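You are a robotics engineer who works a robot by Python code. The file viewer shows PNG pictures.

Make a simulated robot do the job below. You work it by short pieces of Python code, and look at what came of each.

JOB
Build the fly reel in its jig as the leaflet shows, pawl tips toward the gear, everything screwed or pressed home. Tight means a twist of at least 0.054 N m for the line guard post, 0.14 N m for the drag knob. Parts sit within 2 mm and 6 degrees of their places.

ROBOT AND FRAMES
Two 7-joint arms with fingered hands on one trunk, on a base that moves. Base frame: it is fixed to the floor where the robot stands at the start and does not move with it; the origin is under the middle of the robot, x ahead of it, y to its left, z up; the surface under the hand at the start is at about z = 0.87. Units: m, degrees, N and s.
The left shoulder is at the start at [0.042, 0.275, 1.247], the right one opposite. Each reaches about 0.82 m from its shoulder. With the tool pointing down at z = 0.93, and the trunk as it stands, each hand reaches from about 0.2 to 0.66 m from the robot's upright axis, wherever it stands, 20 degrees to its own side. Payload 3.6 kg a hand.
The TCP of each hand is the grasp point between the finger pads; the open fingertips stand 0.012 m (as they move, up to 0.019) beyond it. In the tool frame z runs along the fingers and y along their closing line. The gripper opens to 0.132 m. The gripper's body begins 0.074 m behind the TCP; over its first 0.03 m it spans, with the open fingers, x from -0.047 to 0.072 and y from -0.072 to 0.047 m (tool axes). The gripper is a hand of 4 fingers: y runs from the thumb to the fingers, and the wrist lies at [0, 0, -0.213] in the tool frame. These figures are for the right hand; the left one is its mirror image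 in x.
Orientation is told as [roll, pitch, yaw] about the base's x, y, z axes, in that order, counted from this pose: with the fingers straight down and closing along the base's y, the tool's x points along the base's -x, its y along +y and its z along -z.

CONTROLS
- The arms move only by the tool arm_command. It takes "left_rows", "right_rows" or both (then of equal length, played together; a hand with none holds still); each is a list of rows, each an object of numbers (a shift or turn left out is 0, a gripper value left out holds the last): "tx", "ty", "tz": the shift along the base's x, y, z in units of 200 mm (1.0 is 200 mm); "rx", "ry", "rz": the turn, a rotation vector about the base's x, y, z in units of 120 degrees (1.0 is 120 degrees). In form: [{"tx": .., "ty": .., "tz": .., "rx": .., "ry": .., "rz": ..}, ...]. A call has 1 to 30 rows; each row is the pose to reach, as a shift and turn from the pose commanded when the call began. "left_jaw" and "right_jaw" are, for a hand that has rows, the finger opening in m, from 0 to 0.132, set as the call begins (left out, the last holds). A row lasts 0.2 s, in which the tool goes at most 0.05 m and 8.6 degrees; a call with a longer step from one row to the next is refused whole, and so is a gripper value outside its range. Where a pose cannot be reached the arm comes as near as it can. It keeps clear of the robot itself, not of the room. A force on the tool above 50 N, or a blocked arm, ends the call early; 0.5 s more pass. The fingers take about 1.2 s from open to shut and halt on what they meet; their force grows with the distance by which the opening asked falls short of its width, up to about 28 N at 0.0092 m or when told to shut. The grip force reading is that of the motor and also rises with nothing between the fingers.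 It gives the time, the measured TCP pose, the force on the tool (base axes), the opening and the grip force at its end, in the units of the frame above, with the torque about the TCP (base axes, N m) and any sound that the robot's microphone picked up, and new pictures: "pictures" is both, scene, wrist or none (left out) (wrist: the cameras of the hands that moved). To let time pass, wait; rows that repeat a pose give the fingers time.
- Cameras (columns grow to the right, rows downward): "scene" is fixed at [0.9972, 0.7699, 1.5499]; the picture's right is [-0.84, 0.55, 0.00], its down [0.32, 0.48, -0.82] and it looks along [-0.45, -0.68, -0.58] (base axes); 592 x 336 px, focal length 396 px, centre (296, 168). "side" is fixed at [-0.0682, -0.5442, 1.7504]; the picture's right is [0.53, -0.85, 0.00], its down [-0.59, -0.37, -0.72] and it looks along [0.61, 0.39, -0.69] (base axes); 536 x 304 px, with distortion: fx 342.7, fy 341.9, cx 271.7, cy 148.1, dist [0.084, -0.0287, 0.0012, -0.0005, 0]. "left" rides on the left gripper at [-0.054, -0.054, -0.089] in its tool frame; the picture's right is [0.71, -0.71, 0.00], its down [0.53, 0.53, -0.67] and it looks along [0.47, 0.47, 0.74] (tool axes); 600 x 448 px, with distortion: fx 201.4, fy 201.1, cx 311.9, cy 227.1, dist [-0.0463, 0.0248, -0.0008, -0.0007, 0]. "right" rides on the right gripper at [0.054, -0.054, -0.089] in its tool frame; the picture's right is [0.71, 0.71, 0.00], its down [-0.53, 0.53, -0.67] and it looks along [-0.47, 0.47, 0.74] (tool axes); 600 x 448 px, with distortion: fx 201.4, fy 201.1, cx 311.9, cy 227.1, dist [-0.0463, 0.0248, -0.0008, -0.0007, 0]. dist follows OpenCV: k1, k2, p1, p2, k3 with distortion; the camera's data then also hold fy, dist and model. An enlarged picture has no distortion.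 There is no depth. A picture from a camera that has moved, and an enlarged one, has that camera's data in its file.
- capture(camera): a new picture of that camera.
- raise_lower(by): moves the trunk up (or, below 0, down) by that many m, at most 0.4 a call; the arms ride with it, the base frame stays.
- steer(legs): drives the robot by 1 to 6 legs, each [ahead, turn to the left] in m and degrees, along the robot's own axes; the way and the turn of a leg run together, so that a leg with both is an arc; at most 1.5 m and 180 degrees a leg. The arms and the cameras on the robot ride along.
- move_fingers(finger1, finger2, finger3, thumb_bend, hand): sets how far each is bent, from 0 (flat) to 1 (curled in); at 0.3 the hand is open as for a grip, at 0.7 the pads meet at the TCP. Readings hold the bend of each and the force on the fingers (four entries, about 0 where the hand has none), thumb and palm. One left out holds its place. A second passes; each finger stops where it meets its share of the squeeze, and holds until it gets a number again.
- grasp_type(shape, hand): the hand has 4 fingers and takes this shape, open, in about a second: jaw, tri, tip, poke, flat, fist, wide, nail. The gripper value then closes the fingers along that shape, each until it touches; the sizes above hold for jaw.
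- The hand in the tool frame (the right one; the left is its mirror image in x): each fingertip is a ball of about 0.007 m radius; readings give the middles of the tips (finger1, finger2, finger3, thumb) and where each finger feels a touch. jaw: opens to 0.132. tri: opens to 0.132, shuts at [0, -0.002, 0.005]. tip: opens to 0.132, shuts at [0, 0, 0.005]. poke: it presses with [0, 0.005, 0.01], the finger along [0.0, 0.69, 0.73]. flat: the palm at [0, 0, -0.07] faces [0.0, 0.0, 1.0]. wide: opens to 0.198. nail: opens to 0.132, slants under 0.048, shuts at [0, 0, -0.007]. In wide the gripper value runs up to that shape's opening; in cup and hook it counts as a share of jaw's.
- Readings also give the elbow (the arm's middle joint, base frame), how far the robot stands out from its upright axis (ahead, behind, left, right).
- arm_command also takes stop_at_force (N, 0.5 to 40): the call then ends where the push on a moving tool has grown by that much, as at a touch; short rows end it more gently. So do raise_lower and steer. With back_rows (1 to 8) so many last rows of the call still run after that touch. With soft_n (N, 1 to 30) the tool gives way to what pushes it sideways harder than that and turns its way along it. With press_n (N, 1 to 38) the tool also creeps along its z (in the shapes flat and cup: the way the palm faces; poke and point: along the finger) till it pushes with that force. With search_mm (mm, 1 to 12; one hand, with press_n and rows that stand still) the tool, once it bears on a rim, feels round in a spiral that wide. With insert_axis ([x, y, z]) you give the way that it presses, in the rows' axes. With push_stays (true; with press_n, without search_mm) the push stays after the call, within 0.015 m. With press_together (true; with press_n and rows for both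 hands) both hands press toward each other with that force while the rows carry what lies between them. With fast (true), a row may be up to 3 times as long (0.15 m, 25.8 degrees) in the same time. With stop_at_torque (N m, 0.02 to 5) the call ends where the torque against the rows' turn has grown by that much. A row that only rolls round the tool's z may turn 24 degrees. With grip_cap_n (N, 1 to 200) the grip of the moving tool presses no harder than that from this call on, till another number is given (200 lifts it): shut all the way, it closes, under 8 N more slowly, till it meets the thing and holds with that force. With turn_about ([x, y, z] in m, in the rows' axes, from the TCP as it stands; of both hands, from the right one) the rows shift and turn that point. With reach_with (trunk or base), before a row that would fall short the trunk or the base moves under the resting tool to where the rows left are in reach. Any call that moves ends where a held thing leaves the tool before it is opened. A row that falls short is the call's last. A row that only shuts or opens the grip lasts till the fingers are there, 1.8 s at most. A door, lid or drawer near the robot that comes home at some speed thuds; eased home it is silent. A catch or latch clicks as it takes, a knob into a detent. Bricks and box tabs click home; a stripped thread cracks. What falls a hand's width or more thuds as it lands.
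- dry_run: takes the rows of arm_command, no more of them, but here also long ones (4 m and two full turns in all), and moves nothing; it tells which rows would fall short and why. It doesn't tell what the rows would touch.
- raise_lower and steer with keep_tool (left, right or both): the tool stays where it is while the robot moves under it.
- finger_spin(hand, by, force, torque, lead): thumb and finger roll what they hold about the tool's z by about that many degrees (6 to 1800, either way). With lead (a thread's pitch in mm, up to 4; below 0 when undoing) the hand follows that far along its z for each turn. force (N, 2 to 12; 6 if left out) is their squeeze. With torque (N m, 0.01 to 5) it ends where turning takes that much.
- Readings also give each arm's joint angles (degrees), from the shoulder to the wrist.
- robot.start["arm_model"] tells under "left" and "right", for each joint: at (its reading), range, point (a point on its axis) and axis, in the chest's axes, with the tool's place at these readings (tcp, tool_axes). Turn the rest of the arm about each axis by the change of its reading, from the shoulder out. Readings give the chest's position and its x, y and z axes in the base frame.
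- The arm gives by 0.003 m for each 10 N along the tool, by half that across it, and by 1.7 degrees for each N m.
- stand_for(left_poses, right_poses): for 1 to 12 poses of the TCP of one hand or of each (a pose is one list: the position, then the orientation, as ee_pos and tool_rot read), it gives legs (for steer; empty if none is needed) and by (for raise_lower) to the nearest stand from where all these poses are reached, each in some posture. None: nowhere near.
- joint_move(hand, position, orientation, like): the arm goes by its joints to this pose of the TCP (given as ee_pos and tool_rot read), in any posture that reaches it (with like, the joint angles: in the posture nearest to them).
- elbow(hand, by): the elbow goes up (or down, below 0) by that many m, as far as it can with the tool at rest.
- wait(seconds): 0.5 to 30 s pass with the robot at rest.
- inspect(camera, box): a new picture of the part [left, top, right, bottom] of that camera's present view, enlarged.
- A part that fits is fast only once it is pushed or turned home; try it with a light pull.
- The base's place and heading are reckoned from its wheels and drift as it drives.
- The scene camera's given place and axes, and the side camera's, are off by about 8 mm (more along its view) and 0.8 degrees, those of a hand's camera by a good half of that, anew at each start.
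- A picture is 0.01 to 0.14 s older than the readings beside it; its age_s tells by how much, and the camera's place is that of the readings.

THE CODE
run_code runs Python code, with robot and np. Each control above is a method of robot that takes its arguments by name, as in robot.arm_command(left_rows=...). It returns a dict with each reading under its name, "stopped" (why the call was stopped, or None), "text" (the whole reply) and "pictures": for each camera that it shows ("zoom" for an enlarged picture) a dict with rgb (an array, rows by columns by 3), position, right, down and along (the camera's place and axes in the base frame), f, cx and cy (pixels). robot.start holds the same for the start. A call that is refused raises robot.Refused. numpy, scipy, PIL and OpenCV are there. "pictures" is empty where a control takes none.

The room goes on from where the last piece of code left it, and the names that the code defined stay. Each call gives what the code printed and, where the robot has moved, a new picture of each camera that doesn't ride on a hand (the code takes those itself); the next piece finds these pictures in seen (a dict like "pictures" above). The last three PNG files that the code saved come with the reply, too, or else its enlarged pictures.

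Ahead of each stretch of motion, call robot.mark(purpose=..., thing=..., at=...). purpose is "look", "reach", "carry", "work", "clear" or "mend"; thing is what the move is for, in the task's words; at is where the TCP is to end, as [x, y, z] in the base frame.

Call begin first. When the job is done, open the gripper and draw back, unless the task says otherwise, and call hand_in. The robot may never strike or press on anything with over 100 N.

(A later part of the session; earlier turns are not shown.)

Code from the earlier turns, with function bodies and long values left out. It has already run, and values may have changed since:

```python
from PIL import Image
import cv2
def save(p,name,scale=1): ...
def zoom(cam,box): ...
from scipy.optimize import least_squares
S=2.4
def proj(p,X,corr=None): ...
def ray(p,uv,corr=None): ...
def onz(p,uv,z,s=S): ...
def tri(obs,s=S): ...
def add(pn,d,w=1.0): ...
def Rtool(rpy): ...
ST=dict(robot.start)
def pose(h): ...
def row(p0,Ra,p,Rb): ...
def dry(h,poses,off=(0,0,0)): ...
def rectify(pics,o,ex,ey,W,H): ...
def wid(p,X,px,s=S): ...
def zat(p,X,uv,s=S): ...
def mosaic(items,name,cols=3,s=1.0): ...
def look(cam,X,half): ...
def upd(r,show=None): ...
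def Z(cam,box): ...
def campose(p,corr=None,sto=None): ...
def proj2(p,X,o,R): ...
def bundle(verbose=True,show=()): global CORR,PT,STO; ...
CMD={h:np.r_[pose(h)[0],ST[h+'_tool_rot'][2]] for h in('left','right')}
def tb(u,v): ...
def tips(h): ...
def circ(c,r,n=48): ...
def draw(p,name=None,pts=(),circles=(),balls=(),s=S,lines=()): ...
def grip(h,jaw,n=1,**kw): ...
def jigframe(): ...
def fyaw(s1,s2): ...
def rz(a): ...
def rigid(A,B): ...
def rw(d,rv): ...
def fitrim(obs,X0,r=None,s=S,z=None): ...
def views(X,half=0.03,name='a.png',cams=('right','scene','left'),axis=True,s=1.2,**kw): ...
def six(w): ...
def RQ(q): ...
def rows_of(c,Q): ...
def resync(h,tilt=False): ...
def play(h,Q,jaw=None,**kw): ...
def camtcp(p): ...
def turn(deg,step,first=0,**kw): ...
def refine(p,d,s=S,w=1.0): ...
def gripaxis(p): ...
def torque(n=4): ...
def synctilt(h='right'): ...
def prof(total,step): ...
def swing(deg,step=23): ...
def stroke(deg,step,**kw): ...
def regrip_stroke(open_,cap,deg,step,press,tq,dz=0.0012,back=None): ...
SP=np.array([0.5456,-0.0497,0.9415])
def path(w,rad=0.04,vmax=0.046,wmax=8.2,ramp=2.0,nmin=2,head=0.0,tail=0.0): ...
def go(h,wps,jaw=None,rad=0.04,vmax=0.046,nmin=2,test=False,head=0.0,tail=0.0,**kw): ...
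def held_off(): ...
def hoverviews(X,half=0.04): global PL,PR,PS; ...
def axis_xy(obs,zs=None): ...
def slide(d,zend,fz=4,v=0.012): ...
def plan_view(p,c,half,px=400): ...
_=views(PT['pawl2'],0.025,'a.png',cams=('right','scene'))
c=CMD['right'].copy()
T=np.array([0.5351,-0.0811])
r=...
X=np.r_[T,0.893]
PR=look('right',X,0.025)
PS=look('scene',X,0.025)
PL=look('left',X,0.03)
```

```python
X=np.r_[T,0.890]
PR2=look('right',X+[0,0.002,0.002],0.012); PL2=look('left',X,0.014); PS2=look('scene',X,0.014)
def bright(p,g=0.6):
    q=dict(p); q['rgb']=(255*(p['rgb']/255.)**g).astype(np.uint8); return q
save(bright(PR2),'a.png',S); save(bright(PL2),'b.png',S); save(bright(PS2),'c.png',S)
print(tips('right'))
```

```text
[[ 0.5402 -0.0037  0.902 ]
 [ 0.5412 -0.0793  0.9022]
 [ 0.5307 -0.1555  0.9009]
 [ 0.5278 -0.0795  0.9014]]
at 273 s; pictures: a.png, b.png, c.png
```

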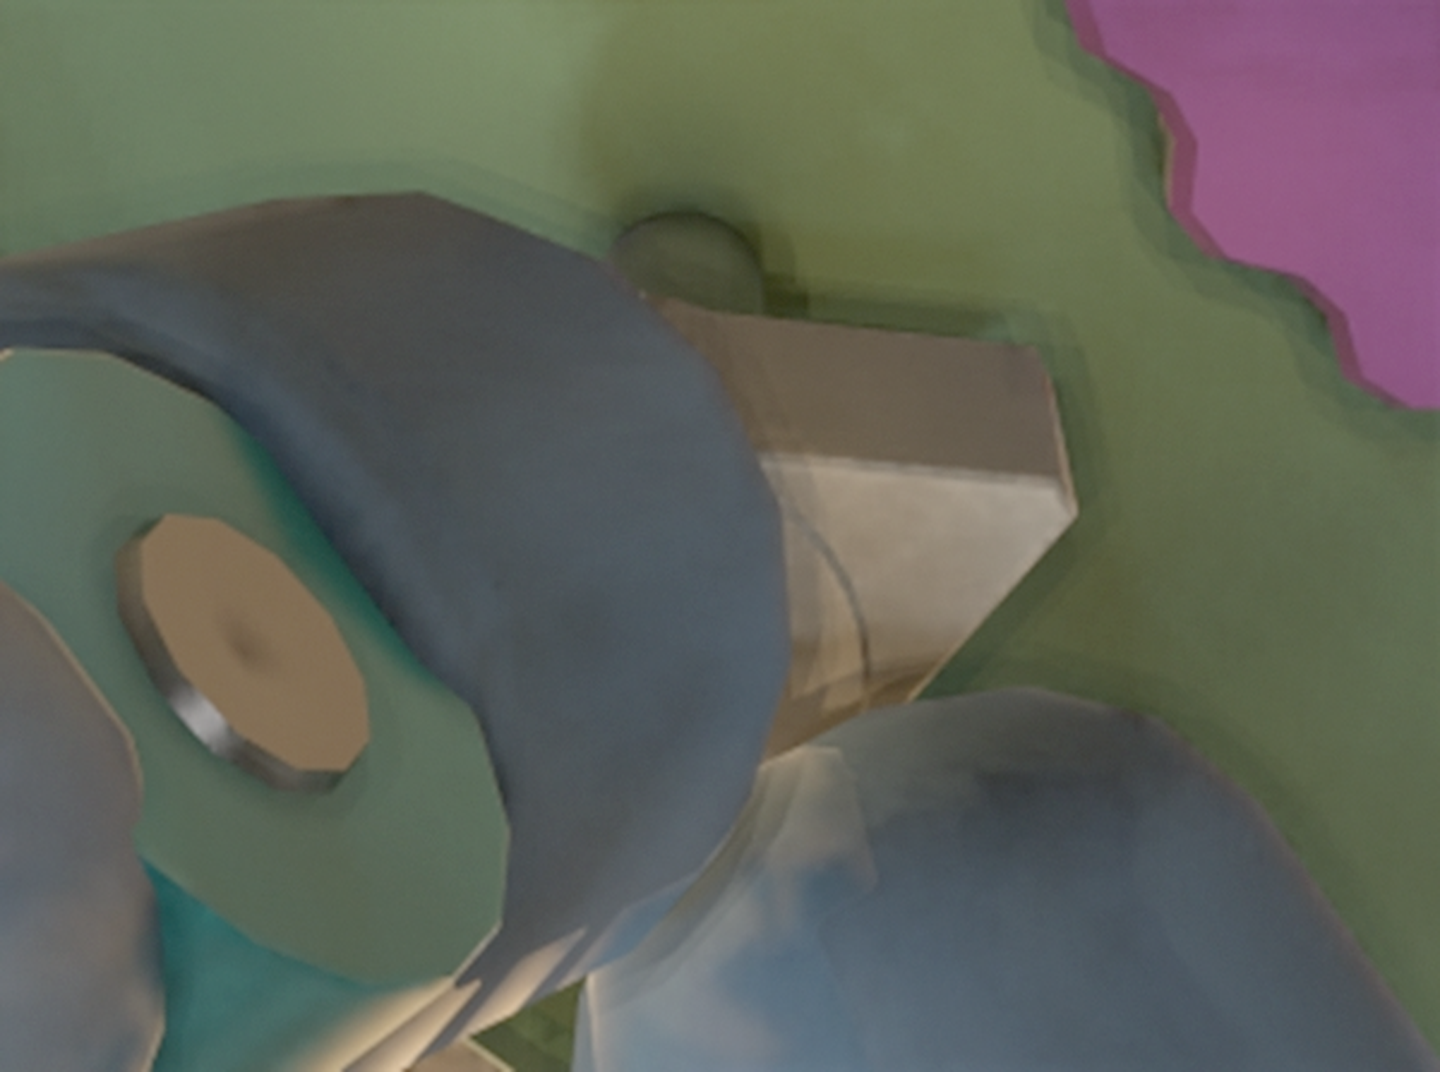

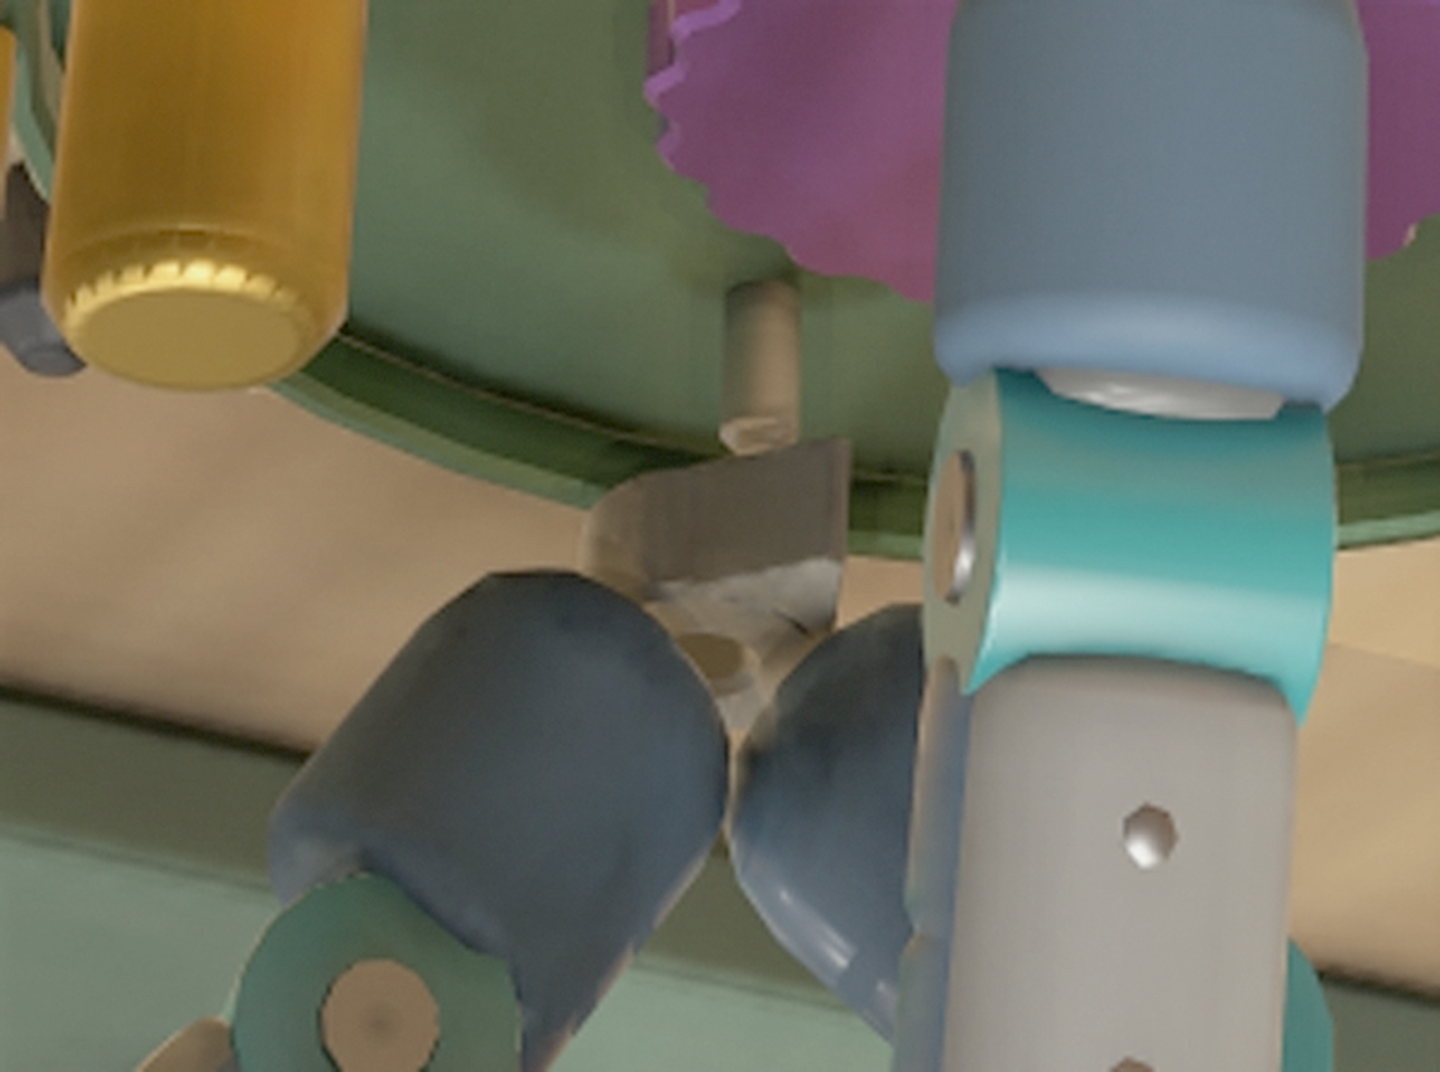

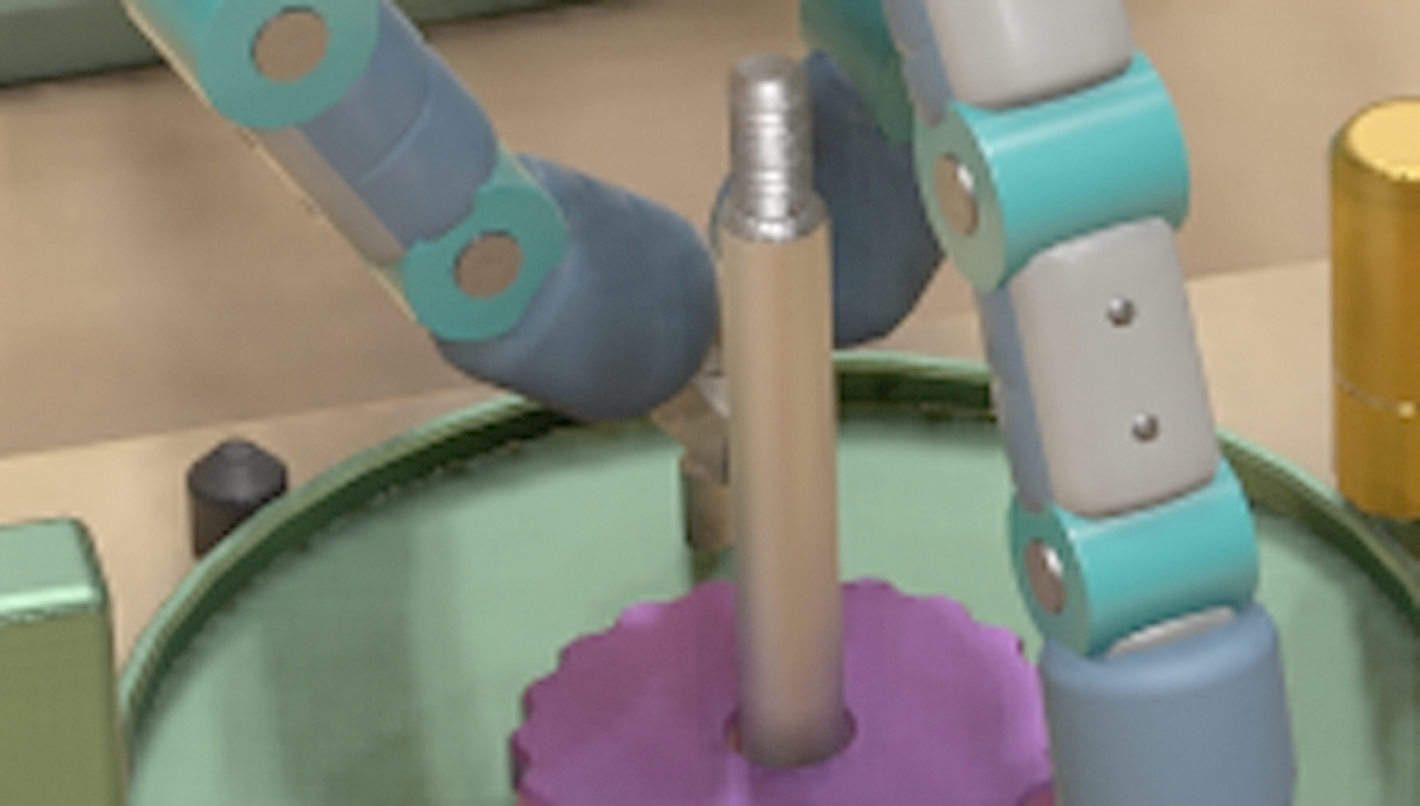

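```python
PA,PB=_[0],_[1]
def crop(p,uv,half,name,s=6):
    u,v=uv; im=p['rgb'][int(v-half):int(v+half),int(u-half*1.33):int(u+half*1.33)]
    Image.fromarray(cv2.resize(im,None,fx=s,fy=s,interpolation=cv2.INTER_CUBIC)).save(name); return int(u-half*1.33),int(v-half)
print(crop(PA,(320,215),80,'a.png'), crop(PB,(300,185),80,'b.png'))
print(campose(PR2)[0],campose(PL2)[0],campose(PS2)[0])
print(proj(PL2,np.r_[T,0.8857])*S,proj(PS2,np.r_[T,0.878])*S,proj(PR2,np.r_[T,0.878])*S)
```

```text
(213, 135) (193, 105)
[ 0.4836 -0.0212  0.9958] [0.4889 0.259  1.0391] [0.991  0.7594 1.5406]
[724.601  449.8703] [716.1939 532.5361] [663.6794 243.4001]
at 273 s; pictures: a.png, b.png
```

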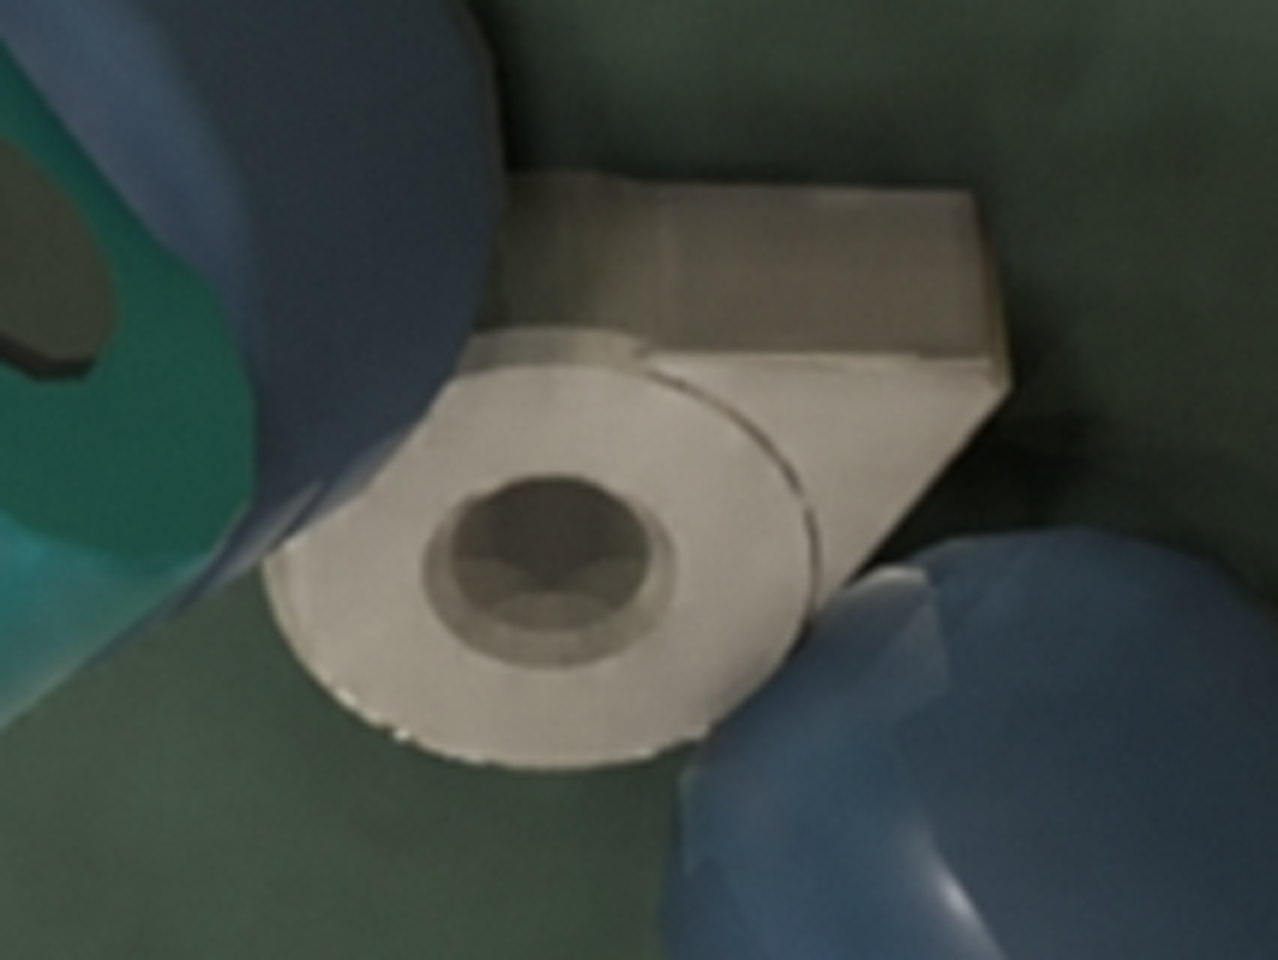

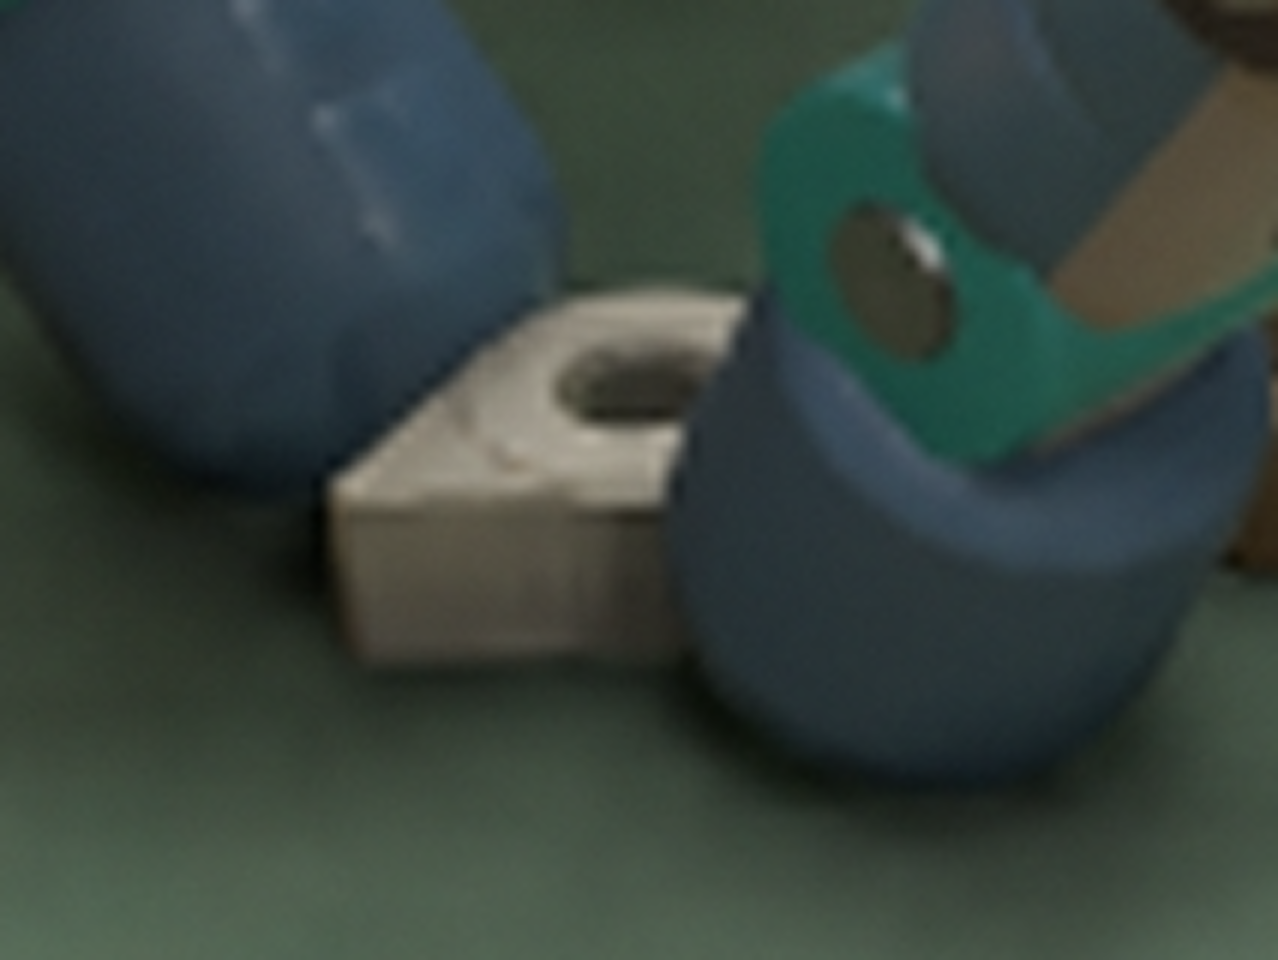

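```python
def cz(uv,off=(213,135),s=6): return (np.array(uv)/s+off)*S
zt=0.8762
h0=onz(PA,cz((549,570)),zt)
f=lambda uv,z=zt:(onz(PA,cz(uv),z)-h0)*1000
print('hole',h0,'r',f((422,570)),f((678,570)),f((549,667)))
print('groove',[np.linalg.norm(f(u)[:2]).round(2) for u in ((660,375),(740,418),(800,500),(818,570))])
print('outer',np.linalg.norm(f((262,570),zt-0.0005)[:2]))
a,b=f((993,360),zt-0.0003),f((1012,388),zt-0.0003); print('tip',a,b,np.linalg.norm((a+b)[:2]/2),np.degrees(np.arctan2(*((a+b)[1::-1]))))
print('flank',f((650,353),zt-0.0003),f((840,590),zt-0.0003))
for z in (0.870,0.8705,0.871): print(z,f((972,190),z))
# pin
pin_xy,e=axis_xy([(PL2,(760,400)),(PS2,(710,520)),(PR2,(688,268))]); print(pin_xy,e)
print(zat(PL2,pin_xy,(758,434)),zat(PL2,pin_xy,(763,297)), onz(PR2,(688,268),0.878))
```

```text
hole [ 0.5694 -0.2452  0.8762] r [-2.5836  1.2994  0.    ] [ 2.6239 -1.3197  0.    ] [-1.3101 -2.6232  0.    ]
groove [np.float64(6.14), np.float64(6.12), np.float64(6.01), np.float64(6.12)]
outer 6.580672478722838
tip [11.3691  0.7932 -0.3   ] [11.4315 -0.1191 -0.3   ] 11.405276835527618 1.6932595327962767
flank [ 4.6811  4.3775 -0.3   ] [ 5.5755 -3.7578 -0.3   ]
0.87 [11.3974  1.1331 -6.2   ]
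0.8705 [11.5177  1.4825 -5.7   ]
0.871 [11.638  1.832 -5.2  ]
[ 0.5362 -0.0808] [-0.6241  0.3636  0.396 ]
Traceback (most recent call last):
  File "code85", line 13, in <module>
    print(zat(PL2,pin_xy,(758,434)),zat(PL2,pin_xy,(763,297)), onz(PR2,(688,268),0.878))
          ~~~^^^^^^^^^^^^^^^^^^^^^^
  File "code13", line 5, in zat
    o,d=ray(p,np.array(uv)/s); t=((X-o)[:2]@d[:2])/(d[:2]@d[:2]); return (o+d*t)[2]
                                   ~^~
ValueError: operands could not be broadcast together with shapes (2,) (3,)
at 273 s; pictures: none, as the robot has not moved
```

```python
from scipy.spatial.transform import Rotation as Rot
PIN=np.r_[pin_xy,0]
print(zat(PL2,PIN,(758,434)),zat(PL2,PIN,(763,297)), onz(PR2,(688,268),0.878))
# per-view pixel shifts that make the pin project exactly
PIN=np.r_[pin_xy,0.8857]
shL=np.array([758,434])-proj(PL2,PIN)*S; shR=np.array([688,268])-proj(PR2,np.r_[pin_xy,0.878])*S; shS=np.array([710-proj(PS2,PIN)[0]*S,0])
print(shL,shR,shS)
Hh=0.0063
def pawlpts(x):
    R=Rot.from_rotvec([x[4],x[5],0])*Rot.from_rotvec([0,0,x[3]]); return lambda q:x[:3]+R.apply(np.array(q)/1000)
def dline(p,A,B,uv):
    a=proj(p,A)*S;b=proj(p,B)*S; d=(b-a)/np.linalg.norm(b-a); return d[0]*(uv[1]-a[1])-d[1]*(uv[0]-a[0])
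def dcirc(p,M,r,z,uv):
    t=np.linspace(0,2*np.pi,721); q=proj(p,M(np.c_[r*np.cos(t),r*np.sin(t),0*t+z]))*S; c=proj(p,M([0,0,z]))*S
    i=np.argmin(np.linalg.norm(q-uv,axis=1)); return np.linalg.norm(q[i]-uv)*np.sign(np.linalg.norm(uv-c)-np.linalg.norm(q[i]-c))
def res(x):
    M=pawlpts(x); r=[]
    R_=lambda u:np.array(u)-shR; L_=lambda u:np.array(u)-shL
    r+=list((proj(PR2,M([11.4,0.46,-0.3]))*S-R_((1058,480)))/6)+list((proj(PR2,M([11.4,-0.46,-0.3]))*S-R_((1078,515)))/6)+list((proj(PR2,M([11.4,0.46,-6.0]))*S-R_((1037,348)))/6)
    r+=[dline(PR2,M([11.4,0.46,-0.3]),M([4.8,4.25,-0.3]),R_((762,455)))/5,dline(PR2,M([11.4,0.46,-6]),M([4.8,4.25,-6]),R_((760,315)))/5,dline(PR2,M([11.4,-0.46,-0.3]),M([5.45,-3.9,-0.3]),R_((915,695)))/5]
    r+=[dcirc(PR2,M,6.1,0,R_(u))/4 for u in ((795,510),(835,560),(860,620),(868,690))]
    r+=list((proj(PL2,M([0,0,0]))*S-L_((705,665)))/5)+list((proj(PL2,M([11.4,0,-6.0]))*S-L_((845,438)))/4)+list((proj(PL2,M([11.4,0,-0.3]))*S-L_((838,560)))/4)
    r+=[dcirc(PL2,M,6.5,-4.5,L_((580,540)))/4,dcirc(PL2,M,2.9,0,L_((760,665)))/4]
    return np.r_[r,x[4:]/0.2]
sol=least_squares(res,np.r_[pin_xy,0.895,np.radians(71),0,0],x_scale=[1e-3]*3+[0.02]*3); x=sol.x; M=pawlpts(x)
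print(sol.fun.round(1)); print('top',x[:3],'az',np.degrees(x[3]),'tilt',np.degrees(x[4:]),'bottom',M([0,0,-6.3]),'off',(M([0,0,-6.3])-PIN)*1000)
def drawpawl(p,M,sh):
    im=draw(bright(p),None); t=np.linspace(0,2*np.pi,60)
    for r,z in((6.5,-0.5),(6.5,-6),(2.9,0),(2.3,-6.3)):
        for uv in proj(p,M(np.c_[r*np.cos(t),r*np.sin(t),0*t+z]))*S+sh: cv2.circle(im,tuple(uv.round().astype(int).tolist()),2,(255,0,0),-1)
    for z in(-0.3,-6):
        q=(proj(p,M([[4.8,4.25,z],[11.4,.46,z],[11.4,-.46,z],[4.8,-4.25,z]]))*S+sh).round().astype(np.int32); cv2.polylines(im,[q],False,(0,255,255),1)
    return im
mosaic([drawpawl(PR2,M,shR)[150:900,400:1200],drawpawl(PL2,M,shL)[150:900,400:1200]],'a.png',2)
Image.fromarray(drawpawl(PS2,M,shS)).save('b.png')
```

```text
0.8849294660661959 0.8779243605332543 [ 0.536  -0.0813  0.878 ]
[ 11.704  -15.0879] [-16.146    8.3084] [7.5262 0.    ]
[ 2.1  0.2  1.2 -0.1  1.1  0.1 -0.2  1.6  0.5  1.5  0.5 -0.3 -0.2 -1.6 -1.9 -2.3  0.2 -1.3 -2.2 -0.6  1.4 -0.5 -0.1]
top [ 0.5335 -0.081   0.8967] az 63.34920558991131 tilt [-5.611  -1.1874] bottom [ 0.5336 -0.0816  0.8904] off [-2.5623 -0.8245  4.7167]
at 273 s; pictures: a.png, b.png
```

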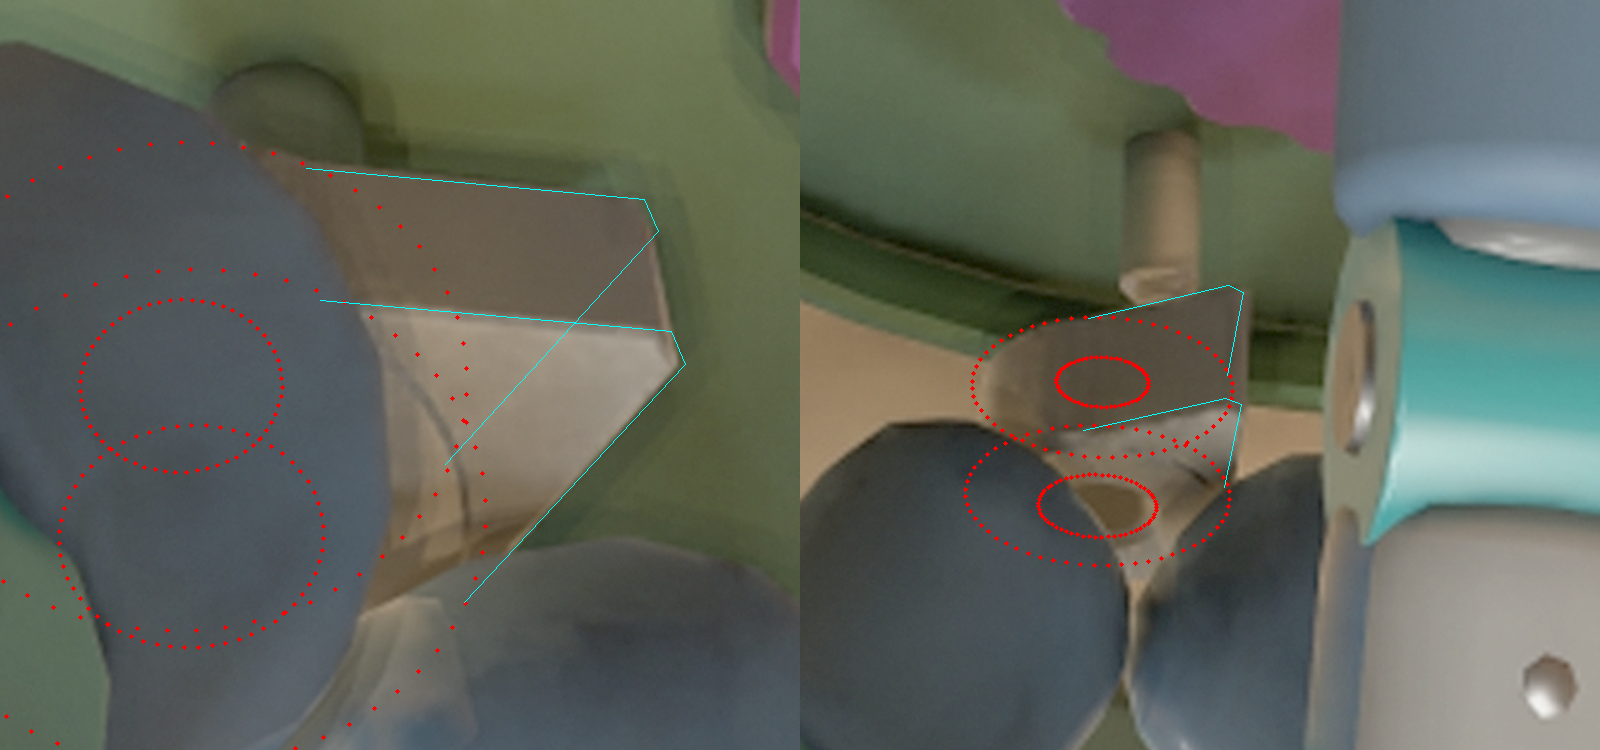

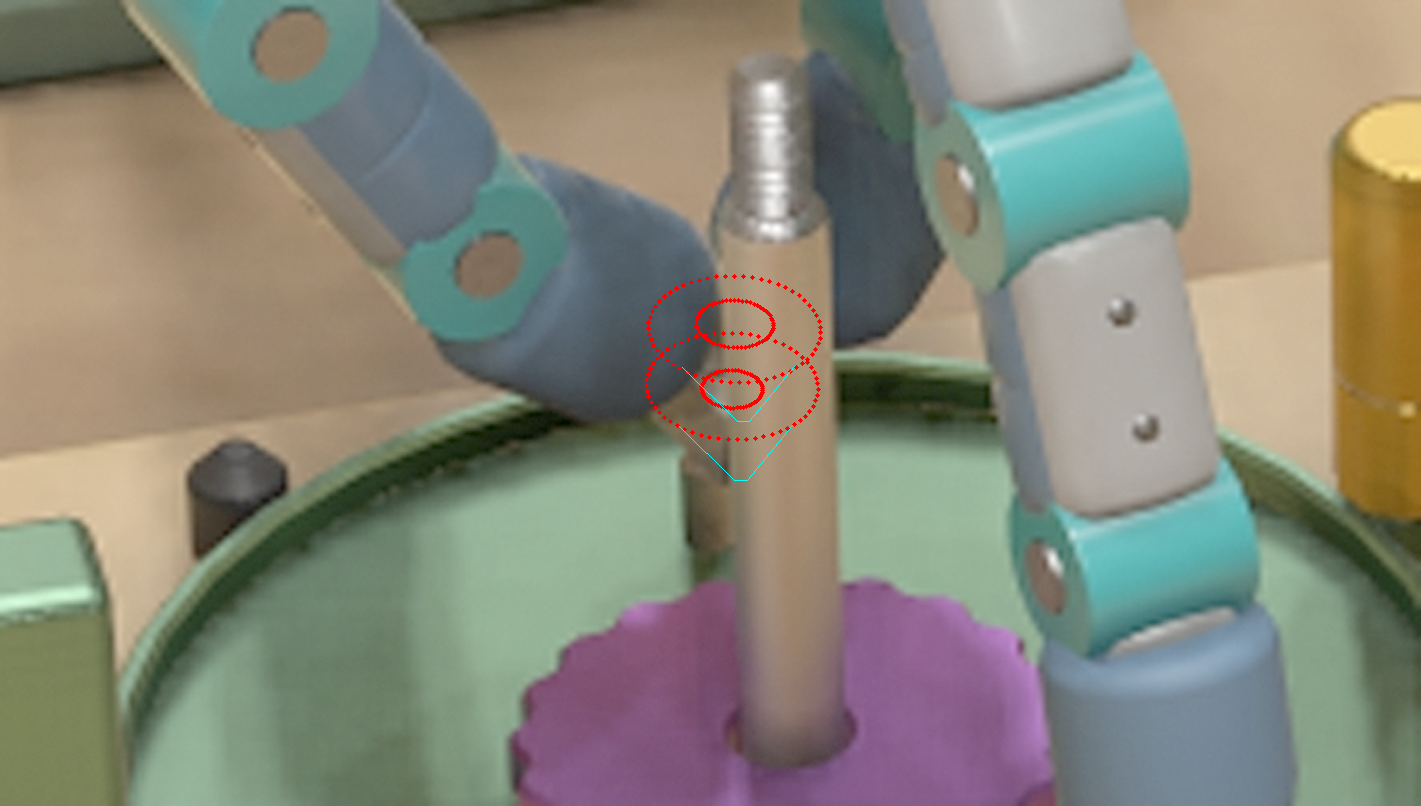

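```python
def res2(x):
    M=pawlpts(x); S_=lambda u:np.array(u)-shS
    r=res(x)
    r[17:19]*=0.5
    e=[dline(PS2,M([11.4,-0.46,-6]),M([5.45,-3.9,-6]),S_(u))/4 for u in ((680,440),(720,482))]+[dline(PS2,M([11.4,-0.46,-.3]),M([5.45,-3.9,-.3]),S_((715,410)))/5]
    return np.r_[r,e]
sol=least_squares(res2,x,x_scale=[1e-3]*3+[0.02]*3); x=sol.x; M=pawlpts(x)
sd=np.sqrt(np.diag(np.linalg.inv(sol.jac.T@sol.jac)))
print(sol.fun.round(1)); print('top',x[:3],'az',np.degrees(x[3]),'tilt',np.degrees(x[4:]),'off',(M([0,0,-6.3])-PIN)*1000,'sd',sd[:3]*1000,np.degrees(sd[3:]))
mosaic([drawpawl(PR2,M,shR)[150:900,400:1200],drawpawl(PL2,M,shL)[150:900,400:1200]],'a.png',2)
Image.fromarray(cv2.resize(np.hstack([drawpawl(PS2,M,shS)[250:600,550:900],draw(bright(PS2))[250:600,550:900]]),None,fx=2,fy=2)).save('b.png')
print(np.degrees(np.arctan2(*(SP[:2]-pin_xy)[::-1])))
```

```text
[ 1.8 -0.1  0.9 -0.3  0.7  0.5 -0.4  2.2  0.4  1.4  0.5 -0.3 -0.2 -1.  -2.8 -1.4 -1.2 -0.3 -1.9 -0.4  1.2 -0.6 -0.1 -1.2 -1.6 -0.5]
top [ 0.5336 -0.0812  0.8964] az 63.40332721195187 tilt [-6.3882 -1.5465] off [-2.3474 -1.0958  4.419 ] sd [0.106  0.0955 0.1658] [0.9294 1.0242 1.242 ]
73.12197366538305
at 273 s; pictures: a.png, b.png
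```

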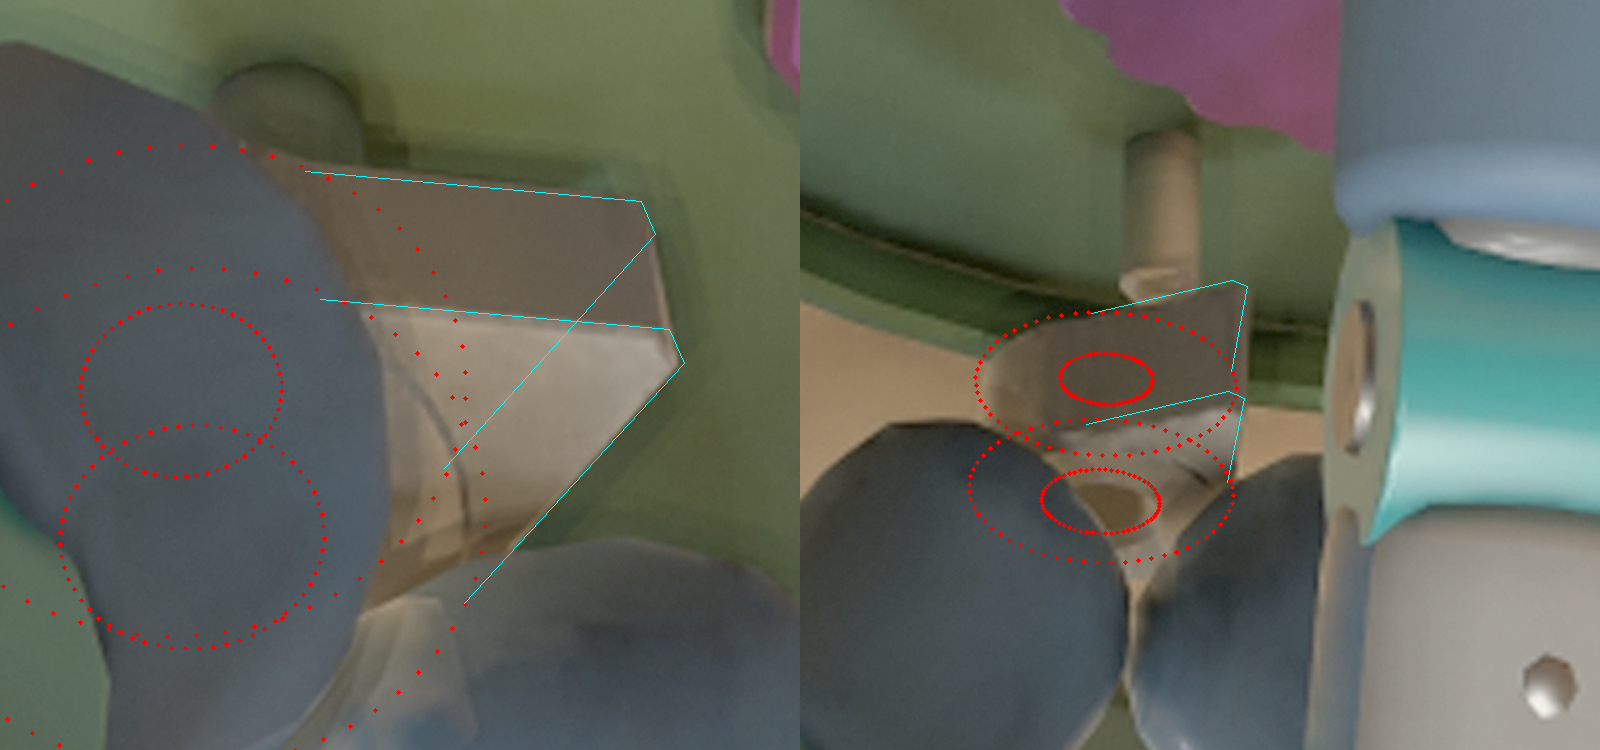

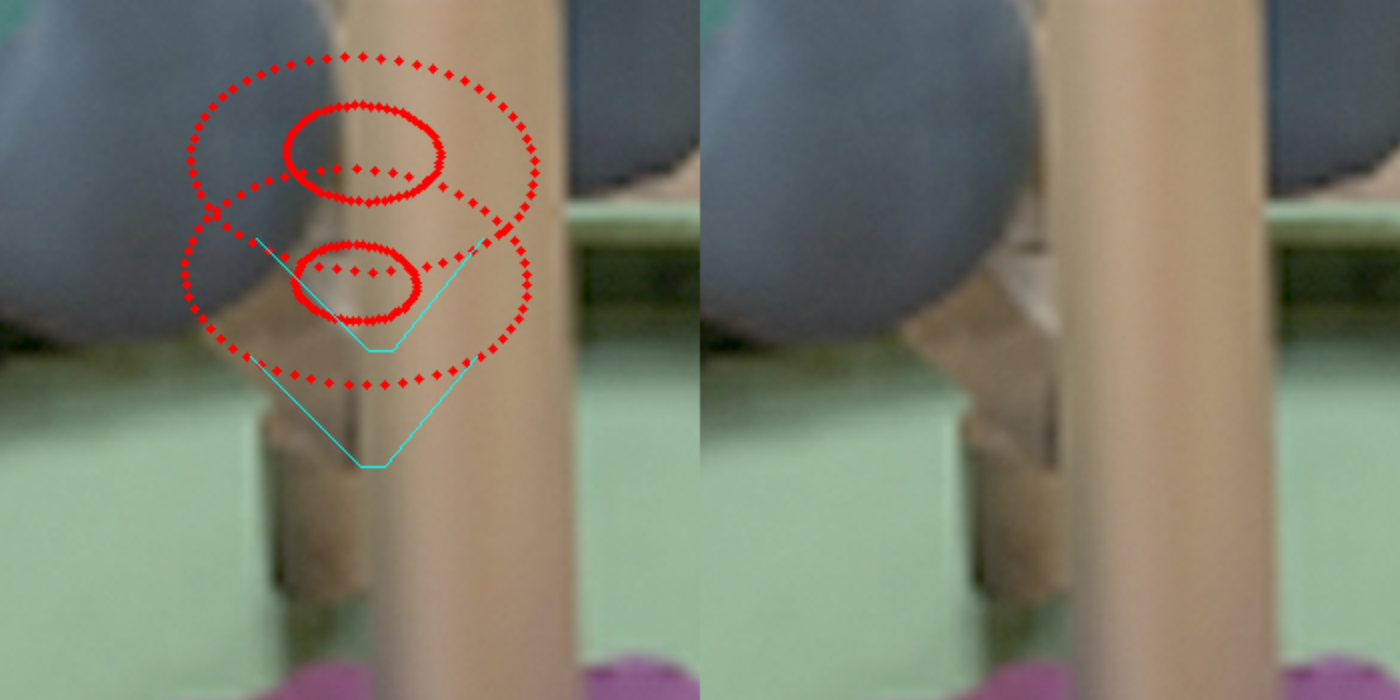

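```python
PIN=np.r_[pin_xy,0.885]; shL=np.array([758,434])-proj(PL2,PIN)*S
sol=least_squares(res2,x,x_scale=[1e-3]*3+[0.02]*3); x=sol.x; M=pawlpts(x)
print(sol.fun.round(1)); print('top',x[:3],'az',np.degrees(x[3]),'tilt',np.degrees(x[4:]),'off',(M([0,0,-6.3])-PIN)*1000)
B=M([0,0,-6.3]); tc=gripaxis(PR2); print(tc, CMD['right'])
dy=72-np.degrees(x[3])
# keep the hole's lower mouth on the pin while the hand turns by dy
v=B-tc; v2=Rot.from_rotvec([0,0,np.radians(dy)]).apply(v)
d=(PIN+[0,0,0.0018])-(tc+v2); print(dy,d)
c=CMD['right'].copy(); e=c+np.r_[d,dy,0,0]
r=play('right',np.array([c+(e-c)*k for k in (0.3,0.7,1.0,1.0)]))
print(r['right_fingertips'], r.get('right_touch'))
X=np.r_[pin_xy,0.888]
PR3=look('right',X+[0,0.002,0.002],0.012); PL3=look('left',X,0.014); PS3=look('scene',X,0.014)
save(bright(PR3),'a.png',S); save(bright(PL3),'b.png',S); save(bright(PS3),'c.png',S)
```

```text
[ 1.7 -0.1  0.7 -0.4  0.5 -0.2 -0.7  1.1 -0.5  1.   0.3 -0.2  0.5 -0.6 -1.6 -1.   0.5  0.1 -1.   0.7  0.2 -0.5 -0.1 -0.1 -0.5  0.5]
top [ 0.5338 -0.0814  0.8959] az 62.8771029573149 tilt [-5.6214 -0.6457] off [-2.3258 -1.1853  4.6473]
[ 0.536  -0.0802  0.9058] [  0.5351  -0.0811   0.906  266.       0.       0.    ]
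9.122897042685103 [ 0.002   0.0015 -0.0028]
t 274.0 stop: None | pos [0.5374, -0.0792, 0.9038] rot [-0.2, 0.1, -85.0] F [0.1, 0.8, -1.0] T [-0.01, -0.01, 0.01] gap 0.0066 grip 6.4 ff [0.0, 3.9, 0.0, 0.0, 4.0, 0.0]
   > right_touch: [-, [-0.0018, 0.0037, 0.0102], -, [-0.0022, -0.0084, 0.0114]]
   > right joints allow a turn about the tool's z of: [310.0, -70.0]
   meas-cmd mm [0.3 0.4 0.6] q [69.6, 27.8, -90.8, 92.4, -107.9, 69.2, -103.0]
[[0.076, -0.0005, 0.0038], [0.0007, 0.0058, 0.0033], [-0.0761, 0.0006, 0.0043], [-0.0004, -0.0076, 0.0041]] [None, [-0.0018, 0.0037, 0.0102], None, [-0.0022, -0.0084, 0.0114]]
at 274 s; pictures: scene, side, a.png, b.png, c.png
```

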